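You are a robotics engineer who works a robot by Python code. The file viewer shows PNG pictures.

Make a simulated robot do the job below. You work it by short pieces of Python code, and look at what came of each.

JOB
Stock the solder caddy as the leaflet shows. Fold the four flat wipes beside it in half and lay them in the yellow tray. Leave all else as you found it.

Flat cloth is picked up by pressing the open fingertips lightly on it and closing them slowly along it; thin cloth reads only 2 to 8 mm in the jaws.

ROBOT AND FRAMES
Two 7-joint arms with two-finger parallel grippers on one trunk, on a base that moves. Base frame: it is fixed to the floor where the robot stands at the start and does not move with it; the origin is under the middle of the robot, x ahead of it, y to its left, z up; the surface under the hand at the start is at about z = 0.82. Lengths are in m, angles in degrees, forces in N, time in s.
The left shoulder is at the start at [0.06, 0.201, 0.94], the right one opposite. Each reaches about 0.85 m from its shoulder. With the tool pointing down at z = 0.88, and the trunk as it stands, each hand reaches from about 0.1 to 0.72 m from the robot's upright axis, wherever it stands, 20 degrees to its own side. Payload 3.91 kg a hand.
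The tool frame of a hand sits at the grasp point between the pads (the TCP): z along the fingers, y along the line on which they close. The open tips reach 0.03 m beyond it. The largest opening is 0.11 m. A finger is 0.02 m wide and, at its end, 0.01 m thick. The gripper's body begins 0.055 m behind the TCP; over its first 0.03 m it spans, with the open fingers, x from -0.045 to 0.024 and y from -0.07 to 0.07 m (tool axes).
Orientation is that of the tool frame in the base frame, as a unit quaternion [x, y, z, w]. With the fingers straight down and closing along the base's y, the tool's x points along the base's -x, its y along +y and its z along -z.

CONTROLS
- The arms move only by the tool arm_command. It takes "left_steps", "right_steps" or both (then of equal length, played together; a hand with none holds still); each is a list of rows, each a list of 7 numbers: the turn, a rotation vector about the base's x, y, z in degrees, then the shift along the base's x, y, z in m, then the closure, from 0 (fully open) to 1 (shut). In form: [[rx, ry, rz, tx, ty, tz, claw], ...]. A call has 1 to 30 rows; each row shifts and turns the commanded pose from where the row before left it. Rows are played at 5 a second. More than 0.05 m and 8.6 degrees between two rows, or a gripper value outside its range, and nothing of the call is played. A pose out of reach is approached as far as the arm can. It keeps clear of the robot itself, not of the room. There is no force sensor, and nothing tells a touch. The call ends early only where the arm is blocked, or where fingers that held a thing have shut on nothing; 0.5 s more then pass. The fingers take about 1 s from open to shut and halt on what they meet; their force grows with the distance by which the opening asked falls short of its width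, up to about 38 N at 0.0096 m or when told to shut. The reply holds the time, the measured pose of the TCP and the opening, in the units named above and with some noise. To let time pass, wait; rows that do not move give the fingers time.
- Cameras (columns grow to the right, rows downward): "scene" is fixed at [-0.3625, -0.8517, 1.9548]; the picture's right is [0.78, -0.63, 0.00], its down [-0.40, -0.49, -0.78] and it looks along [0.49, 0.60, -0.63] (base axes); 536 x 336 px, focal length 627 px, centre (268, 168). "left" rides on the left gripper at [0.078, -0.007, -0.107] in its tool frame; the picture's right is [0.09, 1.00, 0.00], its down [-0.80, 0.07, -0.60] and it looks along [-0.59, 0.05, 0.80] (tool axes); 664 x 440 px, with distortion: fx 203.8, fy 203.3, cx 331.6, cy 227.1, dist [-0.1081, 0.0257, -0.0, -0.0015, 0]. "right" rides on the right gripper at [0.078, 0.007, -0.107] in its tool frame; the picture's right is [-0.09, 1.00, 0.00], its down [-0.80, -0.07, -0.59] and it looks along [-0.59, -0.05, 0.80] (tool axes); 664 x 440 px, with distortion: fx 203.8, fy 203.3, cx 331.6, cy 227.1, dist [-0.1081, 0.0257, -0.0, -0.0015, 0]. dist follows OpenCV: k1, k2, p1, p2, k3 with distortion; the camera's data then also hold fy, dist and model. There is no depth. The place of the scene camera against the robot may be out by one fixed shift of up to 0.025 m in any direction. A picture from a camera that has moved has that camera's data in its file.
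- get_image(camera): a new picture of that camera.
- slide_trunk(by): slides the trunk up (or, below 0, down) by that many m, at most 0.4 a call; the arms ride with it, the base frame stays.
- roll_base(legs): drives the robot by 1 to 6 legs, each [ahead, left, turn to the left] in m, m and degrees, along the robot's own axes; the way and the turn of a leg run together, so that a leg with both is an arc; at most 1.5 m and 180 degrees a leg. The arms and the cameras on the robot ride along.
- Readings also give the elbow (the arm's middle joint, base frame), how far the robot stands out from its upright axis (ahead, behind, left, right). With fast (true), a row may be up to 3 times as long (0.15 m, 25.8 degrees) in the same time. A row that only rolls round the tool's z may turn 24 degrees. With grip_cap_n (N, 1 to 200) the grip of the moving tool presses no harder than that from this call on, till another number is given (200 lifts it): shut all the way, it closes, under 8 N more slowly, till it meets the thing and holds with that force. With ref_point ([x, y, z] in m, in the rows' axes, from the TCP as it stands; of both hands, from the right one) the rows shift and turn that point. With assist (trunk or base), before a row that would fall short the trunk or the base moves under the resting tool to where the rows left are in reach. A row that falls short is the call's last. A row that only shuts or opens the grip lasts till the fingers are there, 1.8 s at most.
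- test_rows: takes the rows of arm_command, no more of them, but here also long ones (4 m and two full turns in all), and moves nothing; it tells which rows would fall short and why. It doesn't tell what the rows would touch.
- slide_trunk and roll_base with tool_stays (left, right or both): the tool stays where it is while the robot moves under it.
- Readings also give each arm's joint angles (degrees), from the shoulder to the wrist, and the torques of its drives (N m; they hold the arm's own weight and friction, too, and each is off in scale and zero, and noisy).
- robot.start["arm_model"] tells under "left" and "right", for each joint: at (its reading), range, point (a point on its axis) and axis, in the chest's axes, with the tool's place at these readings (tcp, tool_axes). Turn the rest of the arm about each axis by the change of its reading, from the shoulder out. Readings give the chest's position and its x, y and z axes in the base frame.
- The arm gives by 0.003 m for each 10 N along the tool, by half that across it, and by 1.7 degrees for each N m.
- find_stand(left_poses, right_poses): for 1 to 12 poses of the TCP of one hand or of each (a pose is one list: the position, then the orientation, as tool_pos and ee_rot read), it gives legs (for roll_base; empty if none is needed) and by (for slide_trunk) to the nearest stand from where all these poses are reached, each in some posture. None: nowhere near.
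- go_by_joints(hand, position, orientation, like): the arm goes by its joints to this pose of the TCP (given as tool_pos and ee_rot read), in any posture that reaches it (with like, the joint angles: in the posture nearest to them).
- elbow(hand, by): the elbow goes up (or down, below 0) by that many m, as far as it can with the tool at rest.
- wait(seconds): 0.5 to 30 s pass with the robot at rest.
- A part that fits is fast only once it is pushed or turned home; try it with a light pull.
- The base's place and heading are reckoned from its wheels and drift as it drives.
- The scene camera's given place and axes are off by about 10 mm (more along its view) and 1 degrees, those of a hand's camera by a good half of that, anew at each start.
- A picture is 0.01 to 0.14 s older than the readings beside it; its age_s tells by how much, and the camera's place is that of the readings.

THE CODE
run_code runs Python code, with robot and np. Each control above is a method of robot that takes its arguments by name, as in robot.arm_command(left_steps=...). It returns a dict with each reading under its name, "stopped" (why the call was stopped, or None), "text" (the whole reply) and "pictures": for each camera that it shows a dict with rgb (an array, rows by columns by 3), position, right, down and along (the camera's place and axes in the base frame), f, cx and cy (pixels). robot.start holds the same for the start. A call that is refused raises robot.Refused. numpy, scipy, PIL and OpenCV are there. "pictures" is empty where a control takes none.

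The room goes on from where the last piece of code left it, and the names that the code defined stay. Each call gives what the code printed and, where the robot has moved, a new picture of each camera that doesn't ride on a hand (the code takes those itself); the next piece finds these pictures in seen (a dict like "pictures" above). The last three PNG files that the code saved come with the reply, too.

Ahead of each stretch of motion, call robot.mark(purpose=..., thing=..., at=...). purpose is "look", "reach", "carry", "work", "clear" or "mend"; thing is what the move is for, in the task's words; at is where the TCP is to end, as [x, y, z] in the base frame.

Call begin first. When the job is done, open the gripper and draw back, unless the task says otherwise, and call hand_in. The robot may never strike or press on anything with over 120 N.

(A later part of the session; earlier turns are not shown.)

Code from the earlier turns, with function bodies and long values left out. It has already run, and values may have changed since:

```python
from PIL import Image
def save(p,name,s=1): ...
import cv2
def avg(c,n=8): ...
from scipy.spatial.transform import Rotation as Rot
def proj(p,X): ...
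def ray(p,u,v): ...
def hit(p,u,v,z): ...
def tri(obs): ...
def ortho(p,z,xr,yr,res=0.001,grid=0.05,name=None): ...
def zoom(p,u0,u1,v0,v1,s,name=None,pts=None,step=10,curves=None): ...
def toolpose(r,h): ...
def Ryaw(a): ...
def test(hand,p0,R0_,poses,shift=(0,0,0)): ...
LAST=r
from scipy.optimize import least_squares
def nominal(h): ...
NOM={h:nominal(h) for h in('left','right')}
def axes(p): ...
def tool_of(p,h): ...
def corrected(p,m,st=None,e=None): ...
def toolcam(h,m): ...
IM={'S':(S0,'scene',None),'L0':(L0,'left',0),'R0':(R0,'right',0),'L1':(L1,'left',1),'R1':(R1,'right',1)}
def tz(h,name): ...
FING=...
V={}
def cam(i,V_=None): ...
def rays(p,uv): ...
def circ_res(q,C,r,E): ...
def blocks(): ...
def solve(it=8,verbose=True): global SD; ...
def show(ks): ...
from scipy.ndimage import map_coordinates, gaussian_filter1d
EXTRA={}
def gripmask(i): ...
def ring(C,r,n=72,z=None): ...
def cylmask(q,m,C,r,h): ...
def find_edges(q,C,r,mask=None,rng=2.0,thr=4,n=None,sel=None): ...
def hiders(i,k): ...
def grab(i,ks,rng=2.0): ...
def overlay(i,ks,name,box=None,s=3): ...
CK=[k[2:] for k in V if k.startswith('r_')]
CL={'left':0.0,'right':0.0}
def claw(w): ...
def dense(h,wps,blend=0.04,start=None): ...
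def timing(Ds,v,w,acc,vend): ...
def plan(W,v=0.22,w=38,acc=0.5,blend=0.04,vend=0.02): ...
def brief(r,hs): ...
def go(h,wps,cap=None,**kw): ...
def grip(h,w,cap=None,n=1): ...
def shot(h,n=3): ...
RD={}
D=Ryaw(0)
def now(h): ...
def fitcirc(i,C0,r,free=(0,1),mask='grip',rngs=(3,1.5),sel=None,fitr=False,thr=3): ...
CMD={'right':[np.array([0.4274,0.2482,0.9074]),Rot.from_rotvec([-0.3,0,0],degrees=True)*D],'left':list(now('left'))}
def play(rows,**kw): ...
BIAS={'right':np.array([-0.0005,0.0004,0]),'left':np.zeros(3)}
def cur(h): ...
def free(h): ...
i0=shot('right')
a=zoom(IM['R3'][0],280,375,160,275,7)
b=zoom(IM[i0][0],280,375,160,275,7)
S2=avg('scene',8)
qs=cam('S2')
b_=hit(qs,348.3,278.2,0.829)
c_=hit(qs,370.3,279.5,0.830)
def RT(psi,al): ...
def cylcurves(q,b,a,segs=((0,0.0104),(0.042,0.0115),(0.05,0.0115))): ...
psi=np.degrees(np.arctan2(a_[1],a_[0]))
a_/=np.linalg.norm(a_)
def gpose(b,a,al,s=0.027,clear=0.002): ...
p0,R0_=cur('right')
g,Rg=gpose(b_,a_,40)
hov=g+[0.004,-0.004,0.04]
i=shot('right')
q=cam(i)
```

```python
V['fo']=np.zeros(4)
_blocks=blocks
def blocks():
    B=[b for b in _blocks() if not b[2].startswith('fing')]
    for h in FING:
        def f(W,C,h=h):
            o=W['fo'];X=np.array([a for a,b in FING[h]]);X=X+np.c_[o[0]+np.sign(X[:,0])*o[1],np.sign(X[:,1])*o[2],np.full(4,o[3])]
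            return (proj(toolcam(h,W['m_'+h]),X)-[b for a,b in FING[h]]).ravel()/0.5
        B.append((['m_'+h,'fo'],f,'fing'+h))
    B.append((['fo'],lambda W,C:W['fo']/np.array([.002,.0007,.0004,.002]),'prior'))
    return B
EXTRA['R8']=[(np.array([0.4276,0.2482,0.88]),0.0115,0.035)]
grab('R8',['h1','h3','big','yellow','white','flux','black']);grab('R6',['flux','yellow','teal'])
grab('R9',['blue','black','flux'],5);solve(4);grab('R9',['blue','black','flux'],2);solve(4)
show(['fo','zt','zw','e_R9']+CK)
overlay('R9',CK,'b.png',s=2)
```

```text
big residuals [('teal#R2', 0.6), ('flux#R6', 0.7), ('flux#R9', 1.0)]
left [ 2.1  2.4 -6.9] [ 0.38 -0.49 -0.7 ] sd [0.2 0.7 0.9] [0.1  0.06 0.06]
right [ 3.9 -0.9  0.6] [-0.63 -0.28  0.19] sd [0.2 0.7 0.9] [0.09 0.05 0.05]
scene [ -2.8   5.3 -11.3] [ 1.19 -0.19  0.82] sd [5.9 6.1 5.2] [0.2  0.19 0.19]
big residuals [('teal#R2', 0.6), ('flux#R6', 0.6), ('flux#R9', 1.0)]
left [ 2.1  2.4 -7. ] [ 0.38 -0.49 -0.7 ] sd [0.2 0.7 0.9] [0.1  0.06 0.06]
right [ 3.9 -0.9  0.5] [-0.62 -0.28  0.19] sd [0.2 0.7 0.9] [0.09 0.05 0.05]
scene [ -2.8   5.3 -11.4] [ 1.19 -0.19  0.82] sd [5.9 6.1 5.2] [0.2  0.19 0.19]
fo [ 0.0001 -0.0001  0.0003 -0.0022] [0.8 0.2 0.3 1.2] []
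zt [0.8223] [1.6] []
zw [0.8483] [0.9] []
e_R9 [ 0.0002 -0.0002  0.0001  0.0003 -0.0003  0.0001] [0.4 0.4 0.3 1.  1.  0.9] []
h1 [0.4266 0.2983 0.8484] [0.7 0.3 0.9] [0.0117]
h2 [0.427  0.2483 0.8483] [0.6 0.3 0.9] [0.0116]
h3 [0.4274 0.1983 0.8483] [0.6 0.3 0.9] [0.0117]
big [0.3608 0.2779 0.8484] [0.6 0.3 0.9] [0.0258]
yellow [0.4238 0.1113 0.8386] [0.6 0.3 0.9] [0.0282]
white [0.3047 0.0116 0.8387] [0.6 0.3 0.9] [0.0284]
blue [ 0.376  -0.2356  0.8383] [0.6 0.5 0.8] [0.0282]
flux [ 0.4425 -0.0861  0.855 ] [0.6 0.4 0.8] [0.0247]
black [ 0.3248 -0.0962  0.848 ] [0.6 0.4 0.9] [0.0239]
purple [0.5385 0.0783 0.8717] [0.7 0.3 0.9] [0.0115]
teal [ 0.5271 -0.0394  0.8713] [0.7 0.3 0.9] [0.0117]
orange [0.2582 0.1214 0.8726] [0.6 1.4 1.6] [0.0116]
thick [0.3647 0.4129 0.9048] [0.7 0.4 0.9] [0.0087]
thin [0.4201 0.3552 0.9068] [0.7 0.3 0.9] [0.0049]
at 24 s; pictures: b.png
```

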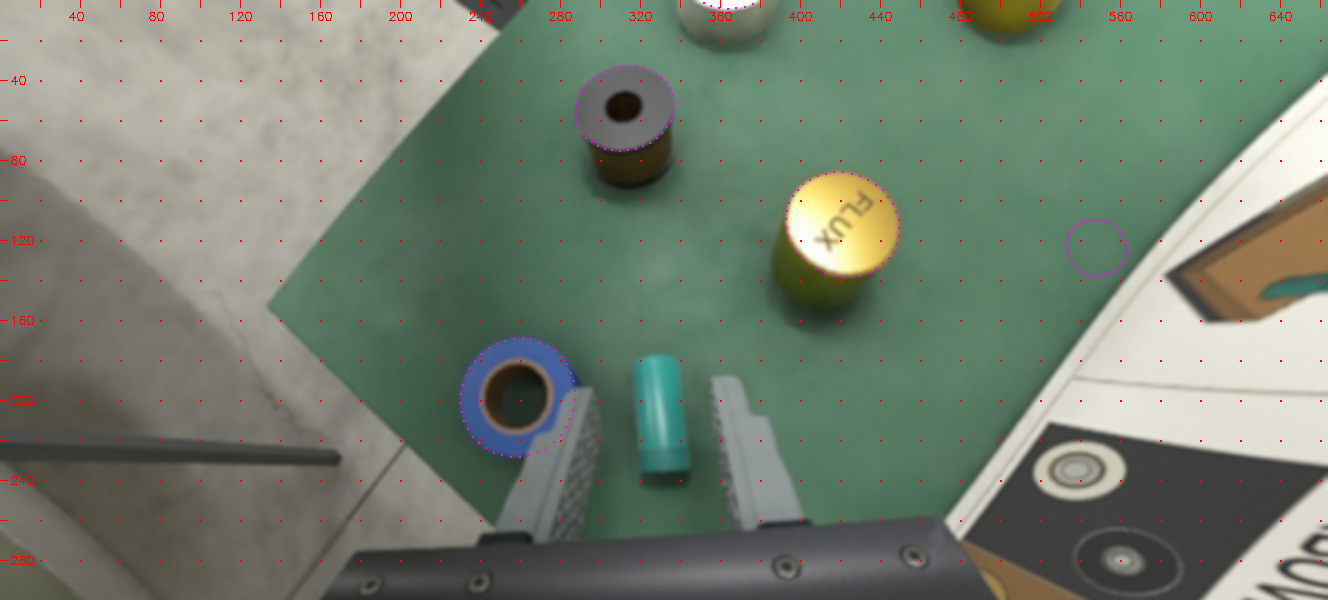

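```python
ZT=float(V['P_purple'][2]-0.0498);print('table',ZT)
TIP=0.03+V['fo'][3]
def edge_at(q,uv,nr,rng,thr):
    im=q['rgb'].astype(float); ts=np.arange(-rng-1.5,rng+1.51,0.25); out=[];ok=[]
    for j,(a,b) in enumerate(zip(uv,nr)):
        pts=a+ts[:,None]*b
        pr=np.stack([map_coordinates(im[...,c],[pts[:,1],pts[:,0]],order=1,mode='nearest') for c in range(3)],1)
        g=np.linalg.norm(gaussian_filter1d(pr,2.4,axis=0,order=1,mode='nearest'),axis=1)*4
        lo,hi=6,len(ts)-6; k=lo+np.argmax(g[lo:hi])
        if k in(lo,hi-1) or g[k]<thr: continue
        dk=(g[k-1]-g[k+1])/(2*(g[k-1]-2*g[k]+g[k+1]))
        out.append(a+(ts[k]+0.25*dk)*b);ok.append(j)
    return np.array(out),np.array(ok,int)
TUBE=[((0,0.0104),(0.041,0.0104)),((0.041,0.0115),(0.0498,0.0115))]
def hulls(q,b,a,parts): return [np.vstack(cylcurves(q,b,a,pt)) for pt in parts]
def fitsil(i,par,x0,parts=TUBE,prior=None,rngs=(4,2,1.5),thr=3,mask='grip'):
    q=cam(i);m=gripmask(i) if isinstance(mask,str) else mask;x=np.array(x0,float)
    for rng in rngs:
        Hs=hulls(q,*par(x),parts);Cs=[cv2.convexHull(h.astype(np.float32))[:,0] for h in Hs];U=[];N=[];K=[]
        for k,c in enumerate(Cs):
            cc=np.vstack([c,c[:1]]).astype(float);sl=np.linalg.norm(np.diff(cc,axis=0),axis=1);cum=np.r_[0,np.cumsum(sl)];cen=c.mean(0)
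            for s in np.arange(0,cum[-1],1.5):
                j=min(np.searchsorted(cum,s,side='right')-1,len(sl)-1);d=(cc[j+1]-cc[j])/sl[j];u=cc[j]+d*(s-cum[j]);n=np.array([d[1],-d[0]]);n*=np.sign(n@(u-cen))
                if not(3<u[0]<660 and 3<u[1]<436):continue
                if m is not None and m[int(round(u[1])),int(round(u[0]))]:continue
                if any(cv2.pointPolygonTest(c2,(float(u[0]),float(u[1])),True)>-0.3 for k2,c2 in enumerate(Cs) if k2!=k):continue
                U.append(u);N.append(n);K.append(k)
        E,ok=edge_at(q,U,N,rng,thr);N=np.array(N)[ok];K=np.array(K)[ok]
        def f(y):
            Hs=hulls(q,*par(y),parts);r=np.array([(Hs[k]@n).max()-e@n for e,n,k in zip(E,N,K)])
            return np.r_[r,((y-x0)/prior) if prior is not None else []]
        s=least_squares(f,x,loss='soft_l1',f_scale=0.3,x_scale=1e-3,diff_step=None);x=s.x
    print('  sil n',len(E),'rms',np.sqrt(np.mean(s.fun[:len(E)]**2)).round(2));return x,E
def lying(x):
    e=np.radians(1.5);return np.array([x[0],x[1],ZT+0.0104]),np.array([np.cos(x[2])*np.cos(e),np.sin(x[2])*np.cos(e),np.sin(e)])
x,E=fitsil('R9',lying,[b_[0],b_[1],np.radians(psi)]);b_,a_=lying(x);psi=np.degrees(x[2]);print(b_,psi)
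zoom(cam('R9'),280,380,160,260,8,'a.png',curves=cylcurves(cam('R9'),b_,a_),pts=E);
```

```text
table 0.8218884142961744
  sil n 103 rms 0.46
[ 0.41536601 -0.1820117   0.83228841] -43.90344610905476
at 24 s; pictures: a.png
```

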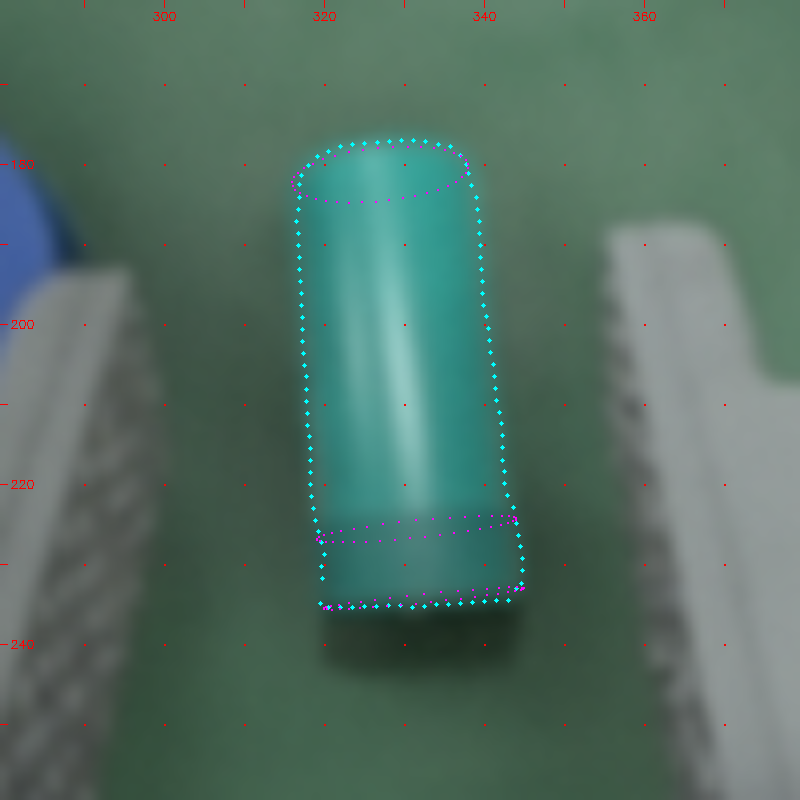

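```python
def gpose(b,a,al,s=0.027,clear=0.002):
    psi=np.degrees(np.arctan2(a[1],a[0]));R=RT(psi,al);M=R.as_matrix()
    ah=np.r_[a[:2]/np.linalg.norm(a[:2]),0]
    corner=b+ah*s;corner[2]=ZT+clear
    return corner-M@np.array([-0.01,0,TIP]),R
free('right')
g,Rg=gpose(b_,a_,40,s=0.0275);print(g)
go('right',[(g,Rg,0.04)],v=0.1)
grip('right',0,cap=25)
i=shot('right');q=cam(i)
x,E=fitsil(i,lying,[b_[0],b_[1],np.radians(psi)]);b2,a2=lying(x);print(b2,np.degrees(x[2]))
t,Rt=now('right');Bt=Rt.inv().apply(b2-t);At=Rt.inv().apply(a2);print('in tool',Bt,At,LAST['right_joint torques'])
zoom(q,270,390,140,270,7,'a.png',curves=cylcurves(q,b2,a2),pts=E);
```

```text
[ 0.44255665 -0.20818098  0.85164691]
right [0.4421, -0.2085, 0.8514] rot [ 15.2  38.1 -42.2] open 0.0419 t 25.0 stopped None
   settled [ 0.4428 -0.2084  0.8518] minus cmd [ 0.3 -0.4  0.3] [-0.07  0.2  -0.13]
right [0.4419, -0.2085, 0.8513] rot [ 15.3  37.8 -42.1] open 0.0208 t 27.0 stopped None
   settled [ 0.4426 -0.2085  0.8518] minus cmd [ 0.1 -0.5  0.3] [-0.03 -0.01 -0.12]
  sil n 50 rms 0.66
[ 0.41472043 -0.18297341  0.83228841] -39.430571997606464
in tool [ 0.01642742 -0.00103875  0.03919621] [-0.74685075  0.08001245 -0.66016056] [-5.22, -22.23, 0.02, -4.58, 0.25, 0.66, 0.04]
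at 27 s; pictures: scene, a.png
```

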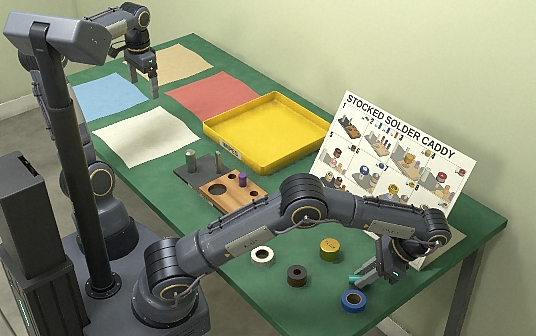

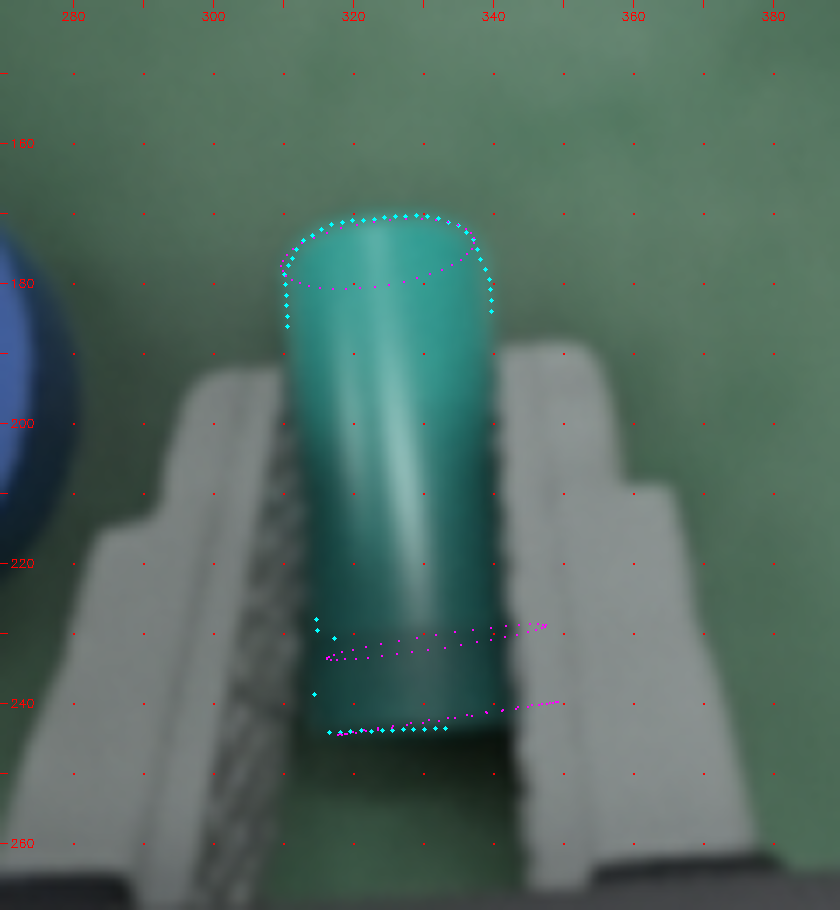

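```python
TUBE=[((0,0.0107),(0.041,0.0107)),((0.041,0.0115),(0.0503,0.0115))]
def inhand(i):
    t,Rt=tool_of(IM[i][0],IM[i][1]);e=V['e_'+i]
    def par(x): return t+e[:3]+Rt@np.array([x[0],x[3],x[1]]),Rt@np.array([-np.cos(x[2]),0,-np.sin(x[2])])
    return par
x0=np.array([0.0164,0.0392,np.radians(41.5),0])
# the tube lies on the table: only its slide along the axis is unknown here
t,Rt=now('right');ah=Rt.apply([-np.cos(x0[2]),0,-np.sin(x0[2])]);bb=t+Rt.apply([x0[0],0,x0[1]]);bb[2]=ZT+0.0107
x,E=fitsil(i,lambda y:(bb+ah*y[0]+Rt.apply([0,1,0])*y[1],ah),[0,0],TUBE,prior=np.array([.003,.0001]));bb=bb+ah*x[0];Bt=Rt.inv().apply(bb-t);Bt[1]=0;print(x,Bt)
Rf=RT(0,-48.5);H=V['P_h3'];ZW=V['zw'][0]
tg=np.r_[H[:2],ZW+0.008]-Rf.apply(Bt);print(tg)
c=cur('right')[0]
wps=[(c+[-0.002,0.002,0.06],RT(psi,34)),([0.425,0.0,0.96],RT(psi/2,-15)),([tg[0],tg[1],0.95],Rf),(tg,Rf)]
print(test('right',c,cur('right')[1],wps))
robot.mark(purpose="carry",thing="teal tube",at=list(tg-[0,0,0.018]))
go('right',wps,v=0.18,w=35,blend=0.035)
i=shot('right');q=cam(i);t,Rt=now('right')
zoom(q,240,420,100,270,6,'a.png',curves=cylcurves(q,t+Rt.apply(Bt),Rt.apply([-np.cos(x0[2]),0,-np.sin(x0[2])]),((0,0.0107),(0.041,0.0115),(0.0503,0.0115)))+[proj(q,ring(V['P_'+k],0.0117,40)) for k in('h1','h3')]);overlay(i,CK,'b.png',s=2)
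```

```text
sil n 52 rms 0.46
[ 2.05518229e-04 -2.56489482e-05] [0.01645212 0.         0.03881799]
[0.40919387 0.19833693 0.89438581]
every row is in reach
right [0.409, 0.1982, 0.8938] rot [  0.2 -48.7   0.1] open 0.0208 t 31.6 stopped None
   settled [0.4085 0.1981 0.8927] minus cmd [-0.7 -0.4 -1.5] [ 0.16 -0.1   0.18]
at 32 s; pictures: scene, a.png, b.png
```

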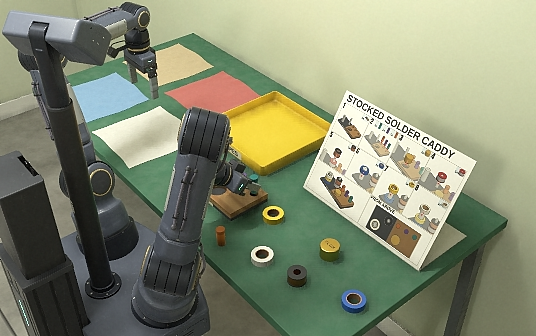

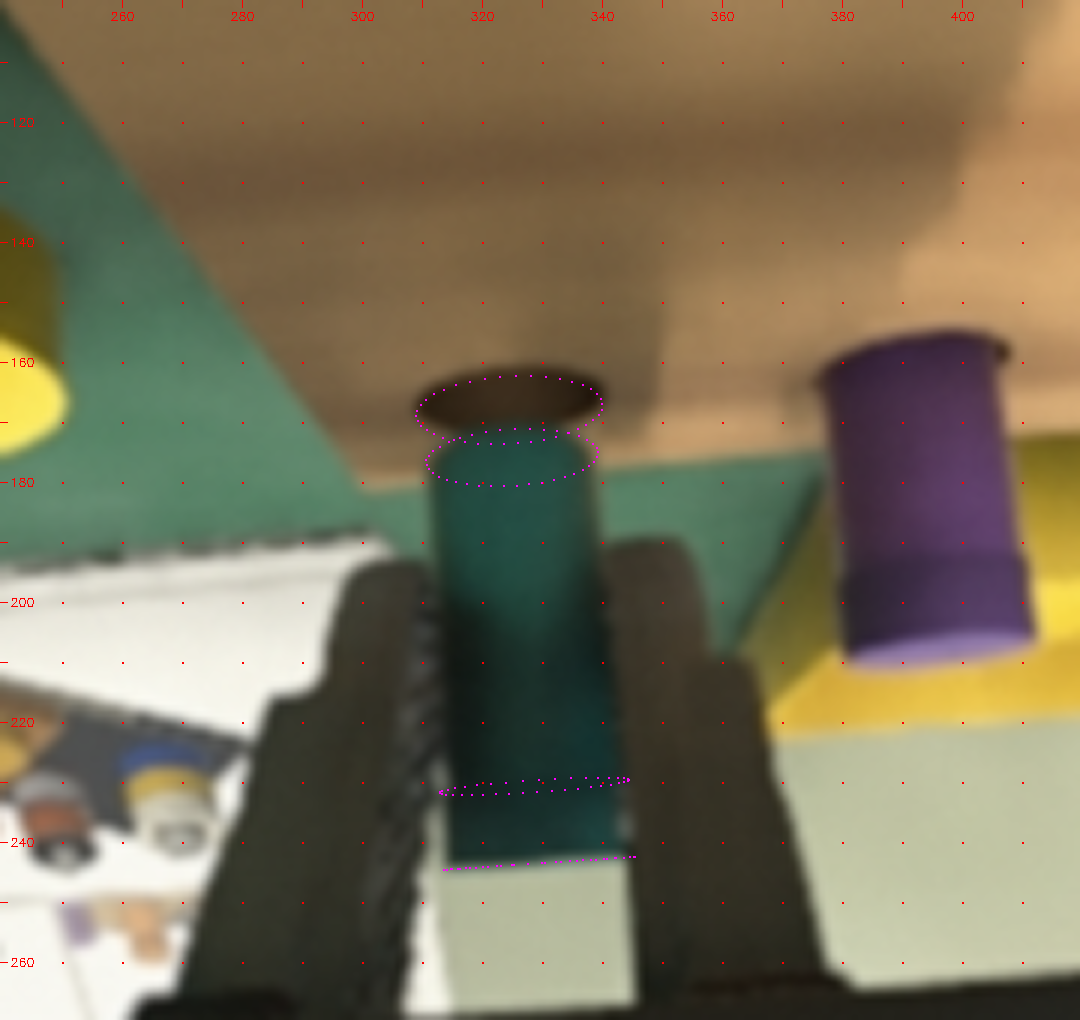

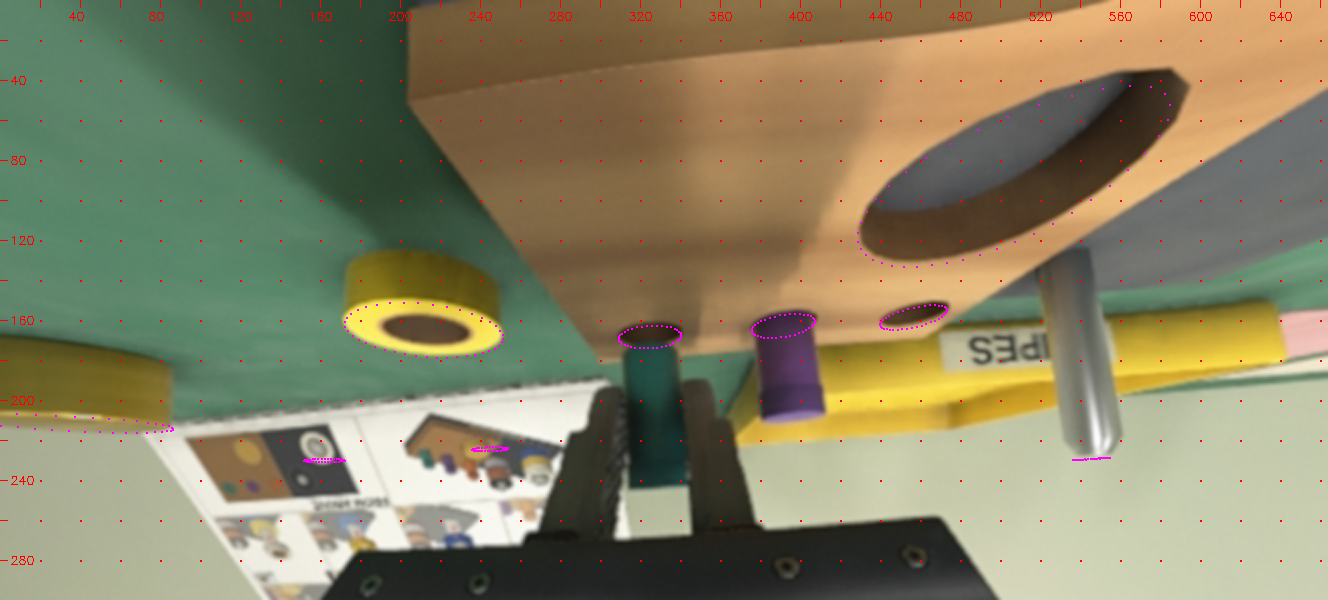

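```python
EXTRA[i]=[(np.array([0.427,0.2483,0.883]),0.0105,0.033)]
print(i)
Bc=NOM['right'][1].T@(Bt-NOM['right'][0])  # foot of the tube in the told camera's frame
for h,s in(('left',-1),('right',1)): NOM[h]=(np.array([0.078,0.0069*s,-0.107]),NOM[h][1])
Bt=NOM['right'][0]+NOM['right'][1]@Bc
_blocks2=blocks
def blocks():
    B=_blocks2();out=[]
    for b in B:
        if b[2]=='prior' and b[0][0].startswith('e_'):
            k=b[0][0];s=LOOSE.get(k[2:],1)
            out.append(([k],lambda W,C,k=k,s=s:W[k]/np.r_[[.0004*s]*3,[np.radians(.06*s)]*3],'prior'))
        else: out.append(b)
    return out
LOOSE={'R9':2,'R11':2}
mold=V['m_right'].copy()
grab(i,['h1','h3','yellow'],3);solve(2,False);grab(i,['h1','h3','yellow','big'],4);solve(3,False);grab(i,['h1','h3','yellow','big'],2);solve(3)
show(['fo','zw','e_R9','e_R11','h1','h3','big','thin','thick'])
overlay(i,['h1','h3','yellow','big','thin','flux'],'b.png',s=2)
```

```text
R11
big residuals [('teal#R2', 0.6), ('flux#R6', 0.6), ('flux#R9', 0.9)]
left [ 2.3  2.7 -6.4] [ 0.39 -0.45 -0.66] sd [0.2 0.7 0.8] [0.1  0.06 0.06]
right [ 4.  -1.2  1.8] [-0.62 -0.26  0.23] sd [0.2 0.7 0.8] [0.08 0.05 0.05]
scene [ -1.5   7.5 -11.4] [ 1.24 -0.22  0.86] sd [5.9 6.  5.2] [0.2  0.19 0.19]
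fo [ 0.001  -0.0001  0.0003 -0.0021] [0.8 0.2 0.3 1.1] []
zw [0.8472] [0.8] []
e_R9 [ 0.0008 -0.0009  0.0002  0.0011 -0.0013  0.0004] [0.6 0.6 0.5 1.7 1.8 1.5] []
e_R11 [ 0.0003 -0.0003 -0.0002  0.0008 -0.0014 -0.0006] [0.6 0.3 0.6 1.1 1.5 1.4] []
h1 [0.4271 0.2984 0.8472] [0.7 0.3 0.8] [0.0117]
h3 [0.4279 0.1985 0.8472] [0.7 0.3 0.8] [0.0117]
big [0.3613 0.2781 0.8473] [0.7 0.3 0.8] [0.0258]
thin [0.4208 0.3554 0.9057] [0.7 0.3 0.8] [0.0049]
thick [0.3652 0.4132 0.904 ] [0.7 0.4 0.9] [0.0087]
at 32 s; pictures: b.png
```

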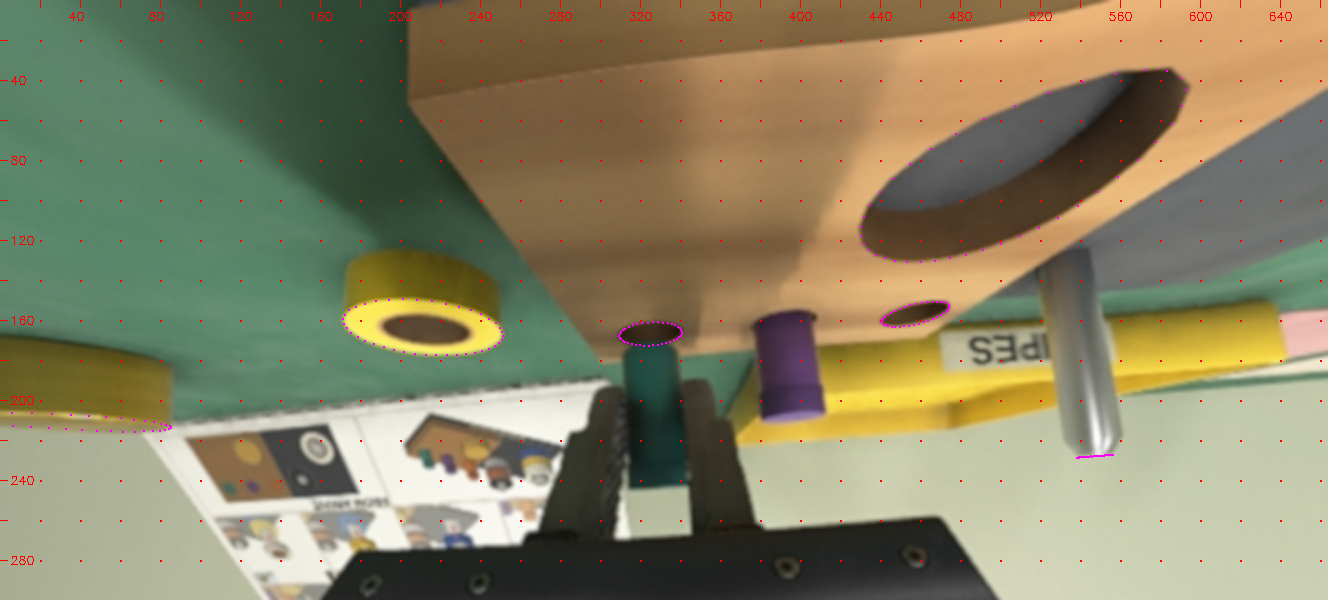

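```python
LOOSE['R10']=2;V['e_R10']=V['e_R9'].copy()
grab('R10',['blue','black','flux'],3);solve(3)
show(['e_R9','e_R10','e_R11','fo','h3','purple','blue'])
ZT=float(V['P_purple'][2]-0.0500);TIP=0.03+V['fo'][3];ZW=V['zw'][0]
for j,k,sel in(('R2','teal',lambda d:-d[0]*0.4+d[1]*0.9>0.005),('L0','orange',lambda d:d[1]>0.005),('R9','flux',lambda d:d[0]*0.2-d[1]>0.015),('R11','yellow',lambda d:-d[0]*0.8+d[1]*0.6>0.015)):
    C=V['P_'+k].copy();C[2]=ZT
    print(j,k);fitcirc(j,C,{'flux':0.0245,'yellow':0.028}.get(k,0.0107),(2,),sel=sel,thr=2)
print('ZT',ZT)
q=cam('R10');t,Rt=tool_of(q,'right');t,Rt=tool_of(IM['R10'][0],'right');t=t+V['e_R10'][:3]
ah=Rt@[-np.cos(x0[2]),0,-np.sin(x0[2])];bb=t+Rt@Bt;bb[2]=ZT+0.0107
x,E=fitsil('R10',lambda y:(bb+ah*y[0]+Rt[:,1]*y[1],ah),[0,0],TUBE,prior=np.array([.003,.0003]));bb=bb+ah*x[0]+Rt[:,1]*x[1]
M=np.array([q['right'],q['down'],q['along']]);Bc=M@(bb-q['position']);Ac=M@ah
q=cam('R11');M=np.array([q['right'],q['down'],q['along']]);foot=q['position']+M.T@Bc;ax=M.T@Ac
x,E=fitsil('R11',lambda y:(foot+ax*y[0]+np.array([0,y[1],0]),ax),[0,0],TUBE,prior=np.array([.003,.001]),thr=2)
print(foot,ax,x,'hole',V['P_h3'])
zoom(q,280,370,140,260,8,'a.png',curves=cylcurves(q,foot,ax,((0,0.0107),(0.041,0.0115),(0.0503,0.0115)))+[proj(q,ring(V['P_h3'],0.0117,40))],pts=E);
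```

```text
big residuals [('teal#R2', 0.6), ('flux#R6', 0.6), ('flux#R9', 0.7), ('black#R10', 0.8), ('flux#R10', 0.8)]
left [ 2.3  2.9 -6.5] [ 0.42 -0.44 -0.67] sd [0.2 0.6 0.7] [0.1  0.06 0.06]
right [ 3.9 -1.   1.8] [-0.59 -0.24  0.22] sd [0.2 0.6 0.7] [0.08 0.05 0.05]
scene [ -1.    7.  -10.8] [ 1.23 -0.24  0.86] sd [5.9 6.  5.2] [0.2  0.19 0.19]
e_R9 [ 0.0006 -0.0007  0.0002  0.0012 -0.0015  0.0003] [0.5 0.5 0.5 1.7 1.7 1.4] []
e_R10 [ 0.0002 -0.0003  0.0001  0.0012 -0.0009  0.0005] [0.5 0.5 0.4 1.6 1.6 1.4] []
e_R11 [ 0.0004 -0.0003 -0.0001  0.0009 -0.0015 -0.0007] [0.5 0.3 0.5 1.1 1.5 1.4] []
fo [ 0.001  -0.0001  0.0003 -0.0021] [0.7 0.2 0.3 1.1] []
h3 [0.4279 0.1985 0.8473] [0.6 0.3 0.7] [0.0117]
purple [0.5391 0.0784 0.8705] [0.6 0.3 0.7] [0.0115]
blue [ 0.3764 -0.2355  0.837 ] [0.6 0.5 0.8] [0.0281]
R2 teal
  fit [ 0.5276 -0.0393  0.8209] 0.0107 n 25 rms 0.21
L0 orange
  fit [0.2587 0.1215 0.8219] 0.0107 n 25 rms 0.13
R9 flux
  fit [ 0.443  -0.0858  0.8195] 0.0245 n 20 rms 0.44
R11 yellow
  fit [0.4243 0.1115 0.8198] 0.028 n 23 rms 0.17
ZT 0.8205272159386057
  sil n 53 rms 0.49
  sil n 51 rms 0.51
[0.4286207  0.19785651 0.85446952] [-0.00352039 -0.00421214  0.99998493] [-4.42048243e-05 -3.51613628e-05] hole [0.42788707 0.19846347 0.84731296]
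at 32 s; pictures: a.png
```

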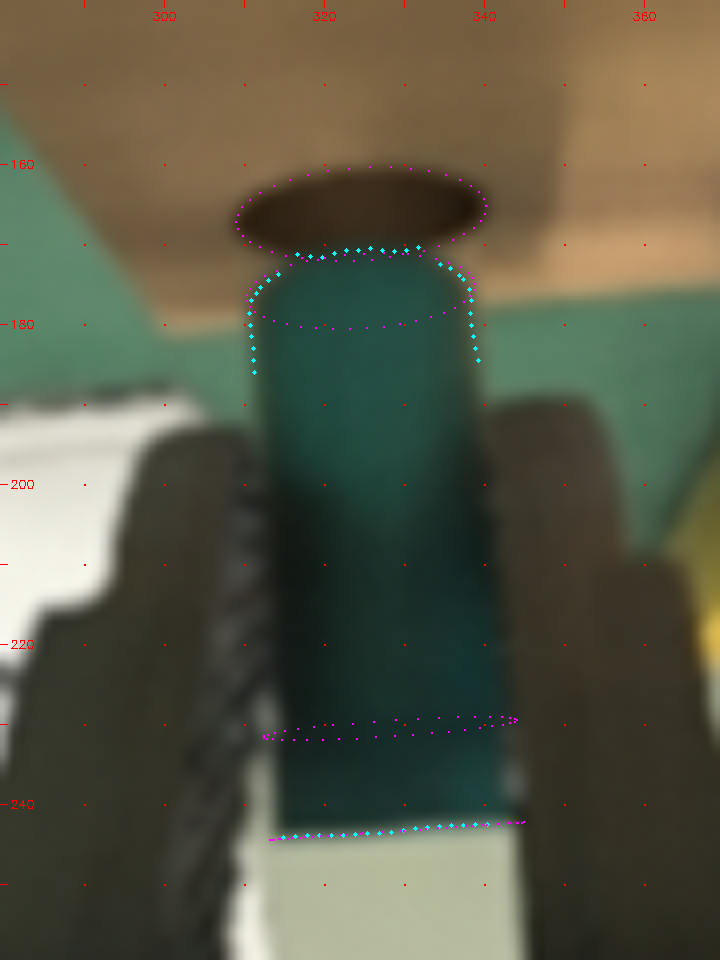

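```python
free('right');c,Rc_=cur('right');dxy=V['P_h3'][:2]-foot[:2]
play({'right':np.array([[0,0,0,dxy[0],dxy[1],-0.003,1],[0,0,0,0,0,-0.004,1],[0,0,0,0,0,-0.005,1],[0,0,0,0,0,-0.005,1]])})
print('moved',(now('right')[0]-c)*1e3,LAST['right_joint torques'],RD['R11']['right_joint torques'])
i=shot('right');q=cam(i);zoom(q,270,420,140,260,7,'a.png',curves=[proj(q,ring(V['P_h3'],0.0117,40))]);
```

```text
right [0.4078, 0.1989, 0.877] rot [  0.2 -48.6   0.1] open 0.0208 t 33.0 stopped None
   settled [0.4093 0.199  0.8762] minus cmd [ 0.8 -0.1 -1. ] [ 0.14 -0.08  0.16]
moved [ -1.10823059   0.74668157 -16.8602051 ] [-2.71, -9.46, 0.32, -4.26, -0.54, 0.61, 0.04] [-2.3, -10.0, 0.31, -4.07, -0.65, 0.48, -0.01]
at 33 s; pictures: scene, a.png
```

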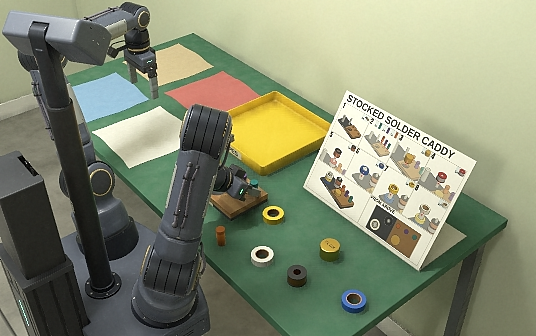

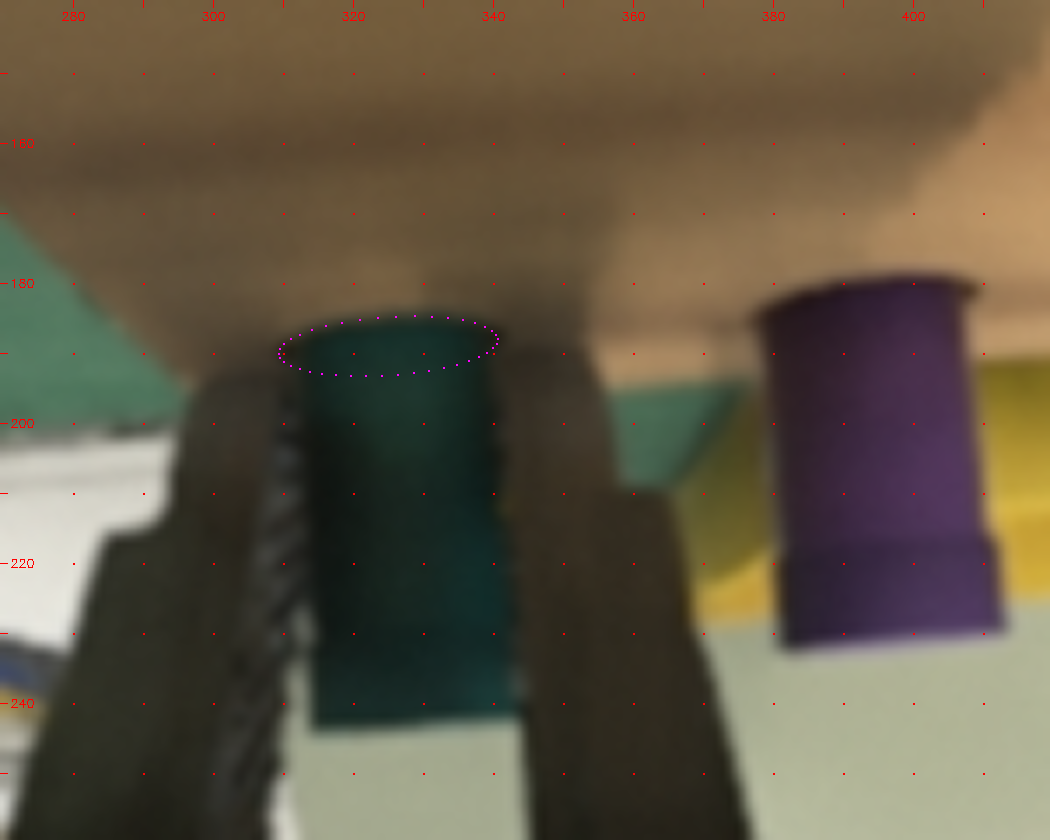

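```python
robot.mark(purpose="clear",thing="teal tube",at=[0.38,0.198,0.92])
grip('right',0.033)
P_=V['P_orange'].copy();c=cur('right')[0]
BIAS['right']=np.array([0.001,0,-0.001])
g=np.array([P_[0]+0.001,P_[1],P_[2]-0.018+TIP])
robot.mark(purpose="reach",thing="orange tube",at=list(g))
wps=[(c+[-0.035,0,0.045],RT(0,-44),0.035),([g[0]+0.02,g[1]+0.01,0.955],RT(0,-8),0.045),([g[0],g[1],0.92],D,0.045)]
print(test('right',c,cur('right')[1],wps and [(w[0],w[1]) for w in wps]+[(g,D)]))
go('right',wps,blend=0.03)
i=shot('right');q=cam(i);C,_=fitcirc(i,P_,0.0115);print(C-P_)
overlay(i,CK,'b.png',s=2)
```

```text
right [0.4084, 0.199, 0.8774] rot [  0.2 -48.6   0.2] open 0.0327 t 33.8 stopped None
   settled [0.4097 0.199  0.8765] minus cmd [ 1.3 -0.1 -0.7] [ 0.1  -0.01  0.16]
every row is in reach
right [0.2582, 0.1219, 0.9209] rot [ 0.2 -0.1  0.2] open 0.0446 t 37.0 stopped None
   settled [0.2596 0.122  0.9197] minus cmd [ 0.9  0.5 -1.3] [ 0.12 -0.07  0.2 ]
  fit [0.2577 0.1213 0.8717] 0.0115 n 70 rms 0.26
[-0.00093014 -0.0001379   0.        ]
at 37 s; pictures: scene, b.png
```

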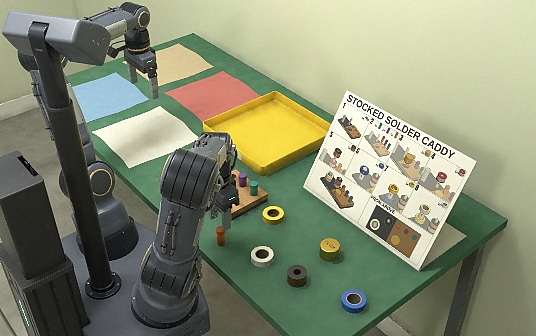

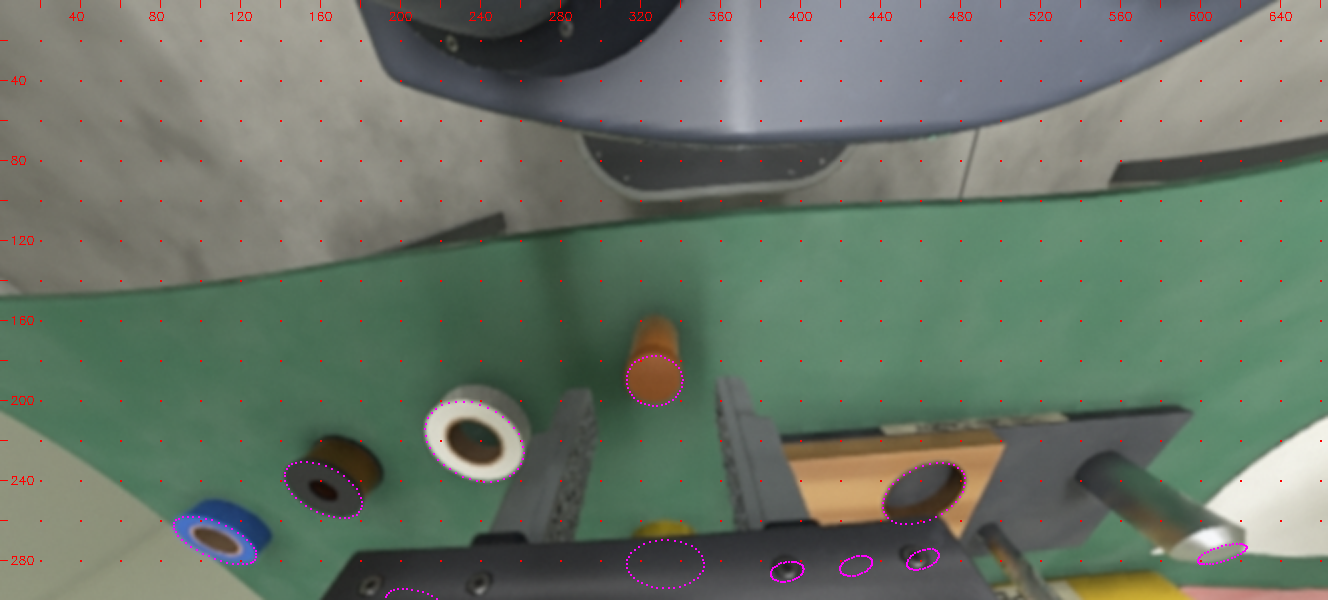

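```python
grab(i,['orange','white','black','blue','big']);solve(3,False);show(['orange','white','black','blue','big','h1','thin','thick'])
free('right');P_=V['P_orange'].copy();P_o=P_
g=np.array([P_[0]+0.001,P_[1],P_[2]-0.018+TIP])
go('right',[(g,D)],v=0.12)
grip('right',0,cap=25)
i0=shot('right');GP=now('right')[0];C0,_=fitcirc(i0,P_,0.0115,mask=None,thr=2);OFF=C0-GP;print('OFF',OFF,LAST['right_joint torques'])
H=V['P_h1'];tg=H[:2]-[OFF[0],0];BIAS['right']=np.array([0.001,0.0005,-0.001])
zb=GP[2]-ZT  # TCP above the tube's foot
robot.mark(purpose="carry",thing="orange tube",at=[H[0],H[1],ZW-0.015+zb])
c=cur('right')[0]
go('right',[([c[0],c[1],0.945],D),([tg[0],tg[1],0.96],D),([tg[0],tg[1],ZW+0.007+zb],D)],blend=0.03,v=0.18)
i=shot('right');t=now('right')[0]
C,_=fitcirc(i,t+OFF,0.0115,mask=None,thr=2);print('in hand',C-t,'hole',H)
q=cam(i);zoom(q,220,450,120,280,6,'a.png',curves=[proj(q,ring(C,0.0115,40)),proj(q,ring(C,0.0107,40,C[2]-0.05))]+[proj(q,ring(V['P_'+k],V['r_'+k][0],40)) for k in('h1','big','thin')]);
```

```text
orange [0.2584 0.1211 0.8708] [0.6 0.3 0.7] [0.0116]
white [0.3051 0.0117 0.8373] [0.6 0.3 0.7] [0.0284]
black [ 0.3252 -0.0962  0.8467] [0.6 0.4 0.7] [0.0239]
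blue [ 0.3764 -0.2354  0.837 ] [0.6 0.5 0.7] [0.0281]
big [0.3613 0.2781 0.8473] [0.6 0.3 0.7] [0.0258]
h1 [0.4272 0.2984 0.8473] [0.6 0.3 0.7] [0.0117]
thin [0.4208 0.3555 0.9057] [0.6 0.3 0.8] [0.0049]
thick [0.3652 0.4133 0.9041] [0.6 0.4 0.8] [0.0087]
right [0.2586, 0.1204, 0.8812] rot [ 0.1 -0.1  0.3] open 0.0446 t 38.0 stopped None
   settled [0.26   0.1205 0.8801] minus cmd [ 1.5  0.  -1.9] [0.09 0.02 0.21]
right [0.2587, 0.1207, 0.8814] rot [0.  0.3 0.2] open 0.0221 t 39.7 stopped None
   settled [0.26   0.1207 0.8802] minus cmd [ 1.4  0.2 -1.8] [-0.07  0.34  0.18]
  fit [0.2584 0.1205 0.8708] 0.0115 n 68 rms 0.38
OFF [-0.00160932 -0.0002424  -0.00943339] [-2.22, -4.98, 0.54, -4.7, 0.09, 0.13, 0.13]
right [0.4274, 0.2979, 0.9153] rot [0.  0.2 0.2] open 0.0221 t 43.1 stopped None
   settled [0.4287 0.298  0.914 ] minus cmd [ 0.9  0.1 -1.1] [-0.05  0.26  0.17]
  fit [0.4274 0.2976 0.9045] 0.0115 n 64 rms 0.49
in hand [-0.00137736 -0.00040169 -0.00943339] hole [0.4271829  0.29843486 0.84726208]
at 43 s; pictures: scene, a.png
```

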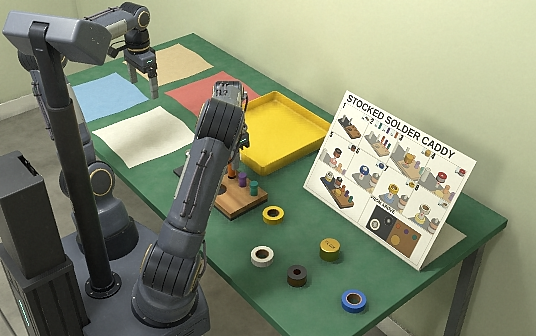

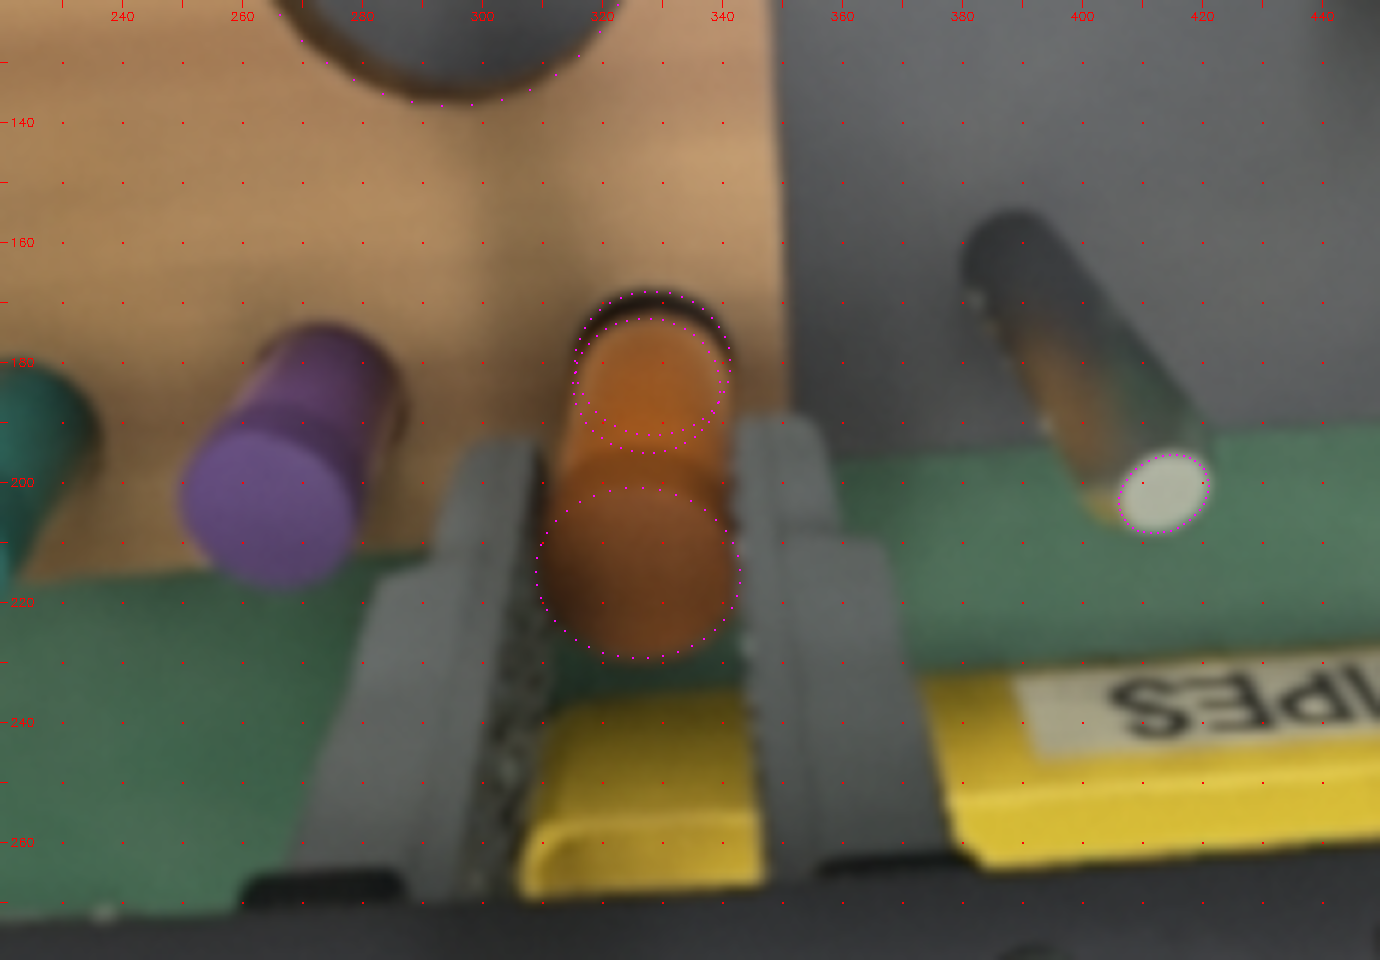

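```python
EXTRA[i]=[(C,0.0115,0.05)];grab(i,['big','thin','thick']);solve(2,False)
free('right');c=cur('right')[0]
C,_=fitcirc(i,now('right')[0]+OFF,0.0115,mask=None,thr=2);dxy=V['P_h1'][:2]-C[:2];dz=(ZW-0.0148+0.0005)-(C[2]-0.05);print(dxy,dz)
def lower(dxy,dz,n=5,h='right'):
    w=np.sin(np.linspace(0.35,np.pi-0.35,n));w/=w.sum()
    rows=np.zeros((n,7));rows[:,5]=w*dz;rows[0,3:5]=dxy;rows[:,6]=CL[h]
    c0=now(h)[0];play({h:rows});m=now(h)[0]-c0;print('moved',(m*1e3).round(1),'asked',(np.r_[dxy,dz]*1e3).round(1),LAST[h+'_joint torques']);return m[2]-dz
short=lower(dxy,dz)
j=shot('right');zoom(cam(j),220,450,120,280,5,'a.png')
if short<0.002:
    robot.mark(purpose="clear",thing="orange tube",at=[c[0],c[1],0.94])
    grip('right',0.034)
    P_=V['P_flux'].copy();c=cur('right')[0];g=np.array([P_[0]+0.001,P_[1],P_[2]-0.0145+TIP])
    robot.mark(purpose="reach",thing="flux tin",at=list(g))
    BIAS['right']=np.array([0.001,-0.0006,-0.001])
    go('right',[([c[0],c[1],0.945],D,0.034),([g[0],g[1],0.945],D,0.072),(g,D)],blend=0.03)
    i=shot('right');C,_=fitcirc(i,P_,0.0247);print(C-now('right')[0]);overlay(i,['flux','black'],'b.png',s=2)
```

```text
fit [0.4276 0.2974 0.9045] 0.0115 n 64 rms 0.52
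[-0.00040641  0.00100864] -0.021448083131017648
right [0.4267, 0.2992, 0.8933] rot [-0.1  0.2  0.2] open 0.0221 t 44.4 stopped None
   settled [0.4281 0.2993 0.8921] minus cmd [ 0.7  0.3 -1.5] [-0.1   0.29  0.19]
moved [ -0.7   1.2 -21.8] asked [ -0.4   1.  -21.4] [-4.02, -16.98, 0.75, -5.37, 0.02, 0.17, 0.01]
right [0.4269, 0.2992, 0.8935] rot [0.3 0.  0.2] open 0.034 t 44.9 stopped None
   settled [0.4283 0.2993 0.8924] minus cmd [ 0.9  0.4 -1.2] [0.21 0.06 0.17]
right [0.4427, -0.0862, 0.8679] rot [0.2 0.  0.1] open 0.0719 t 48.0 stopped None
   settled [ 0.4441 -0.0862  0.8667] minus cmd [ 1.1 -0.9 -1.7] [0.1  0.05 0.01]
  fit [ 0.4432 -0.0862  0.854 ] 0.0247 n 72 rms 0.41
[-9.43237148e-04 -1.56131652e-05 -1.27178732e-02]
at 48 s; pictures: scene, a.png, b.png
```

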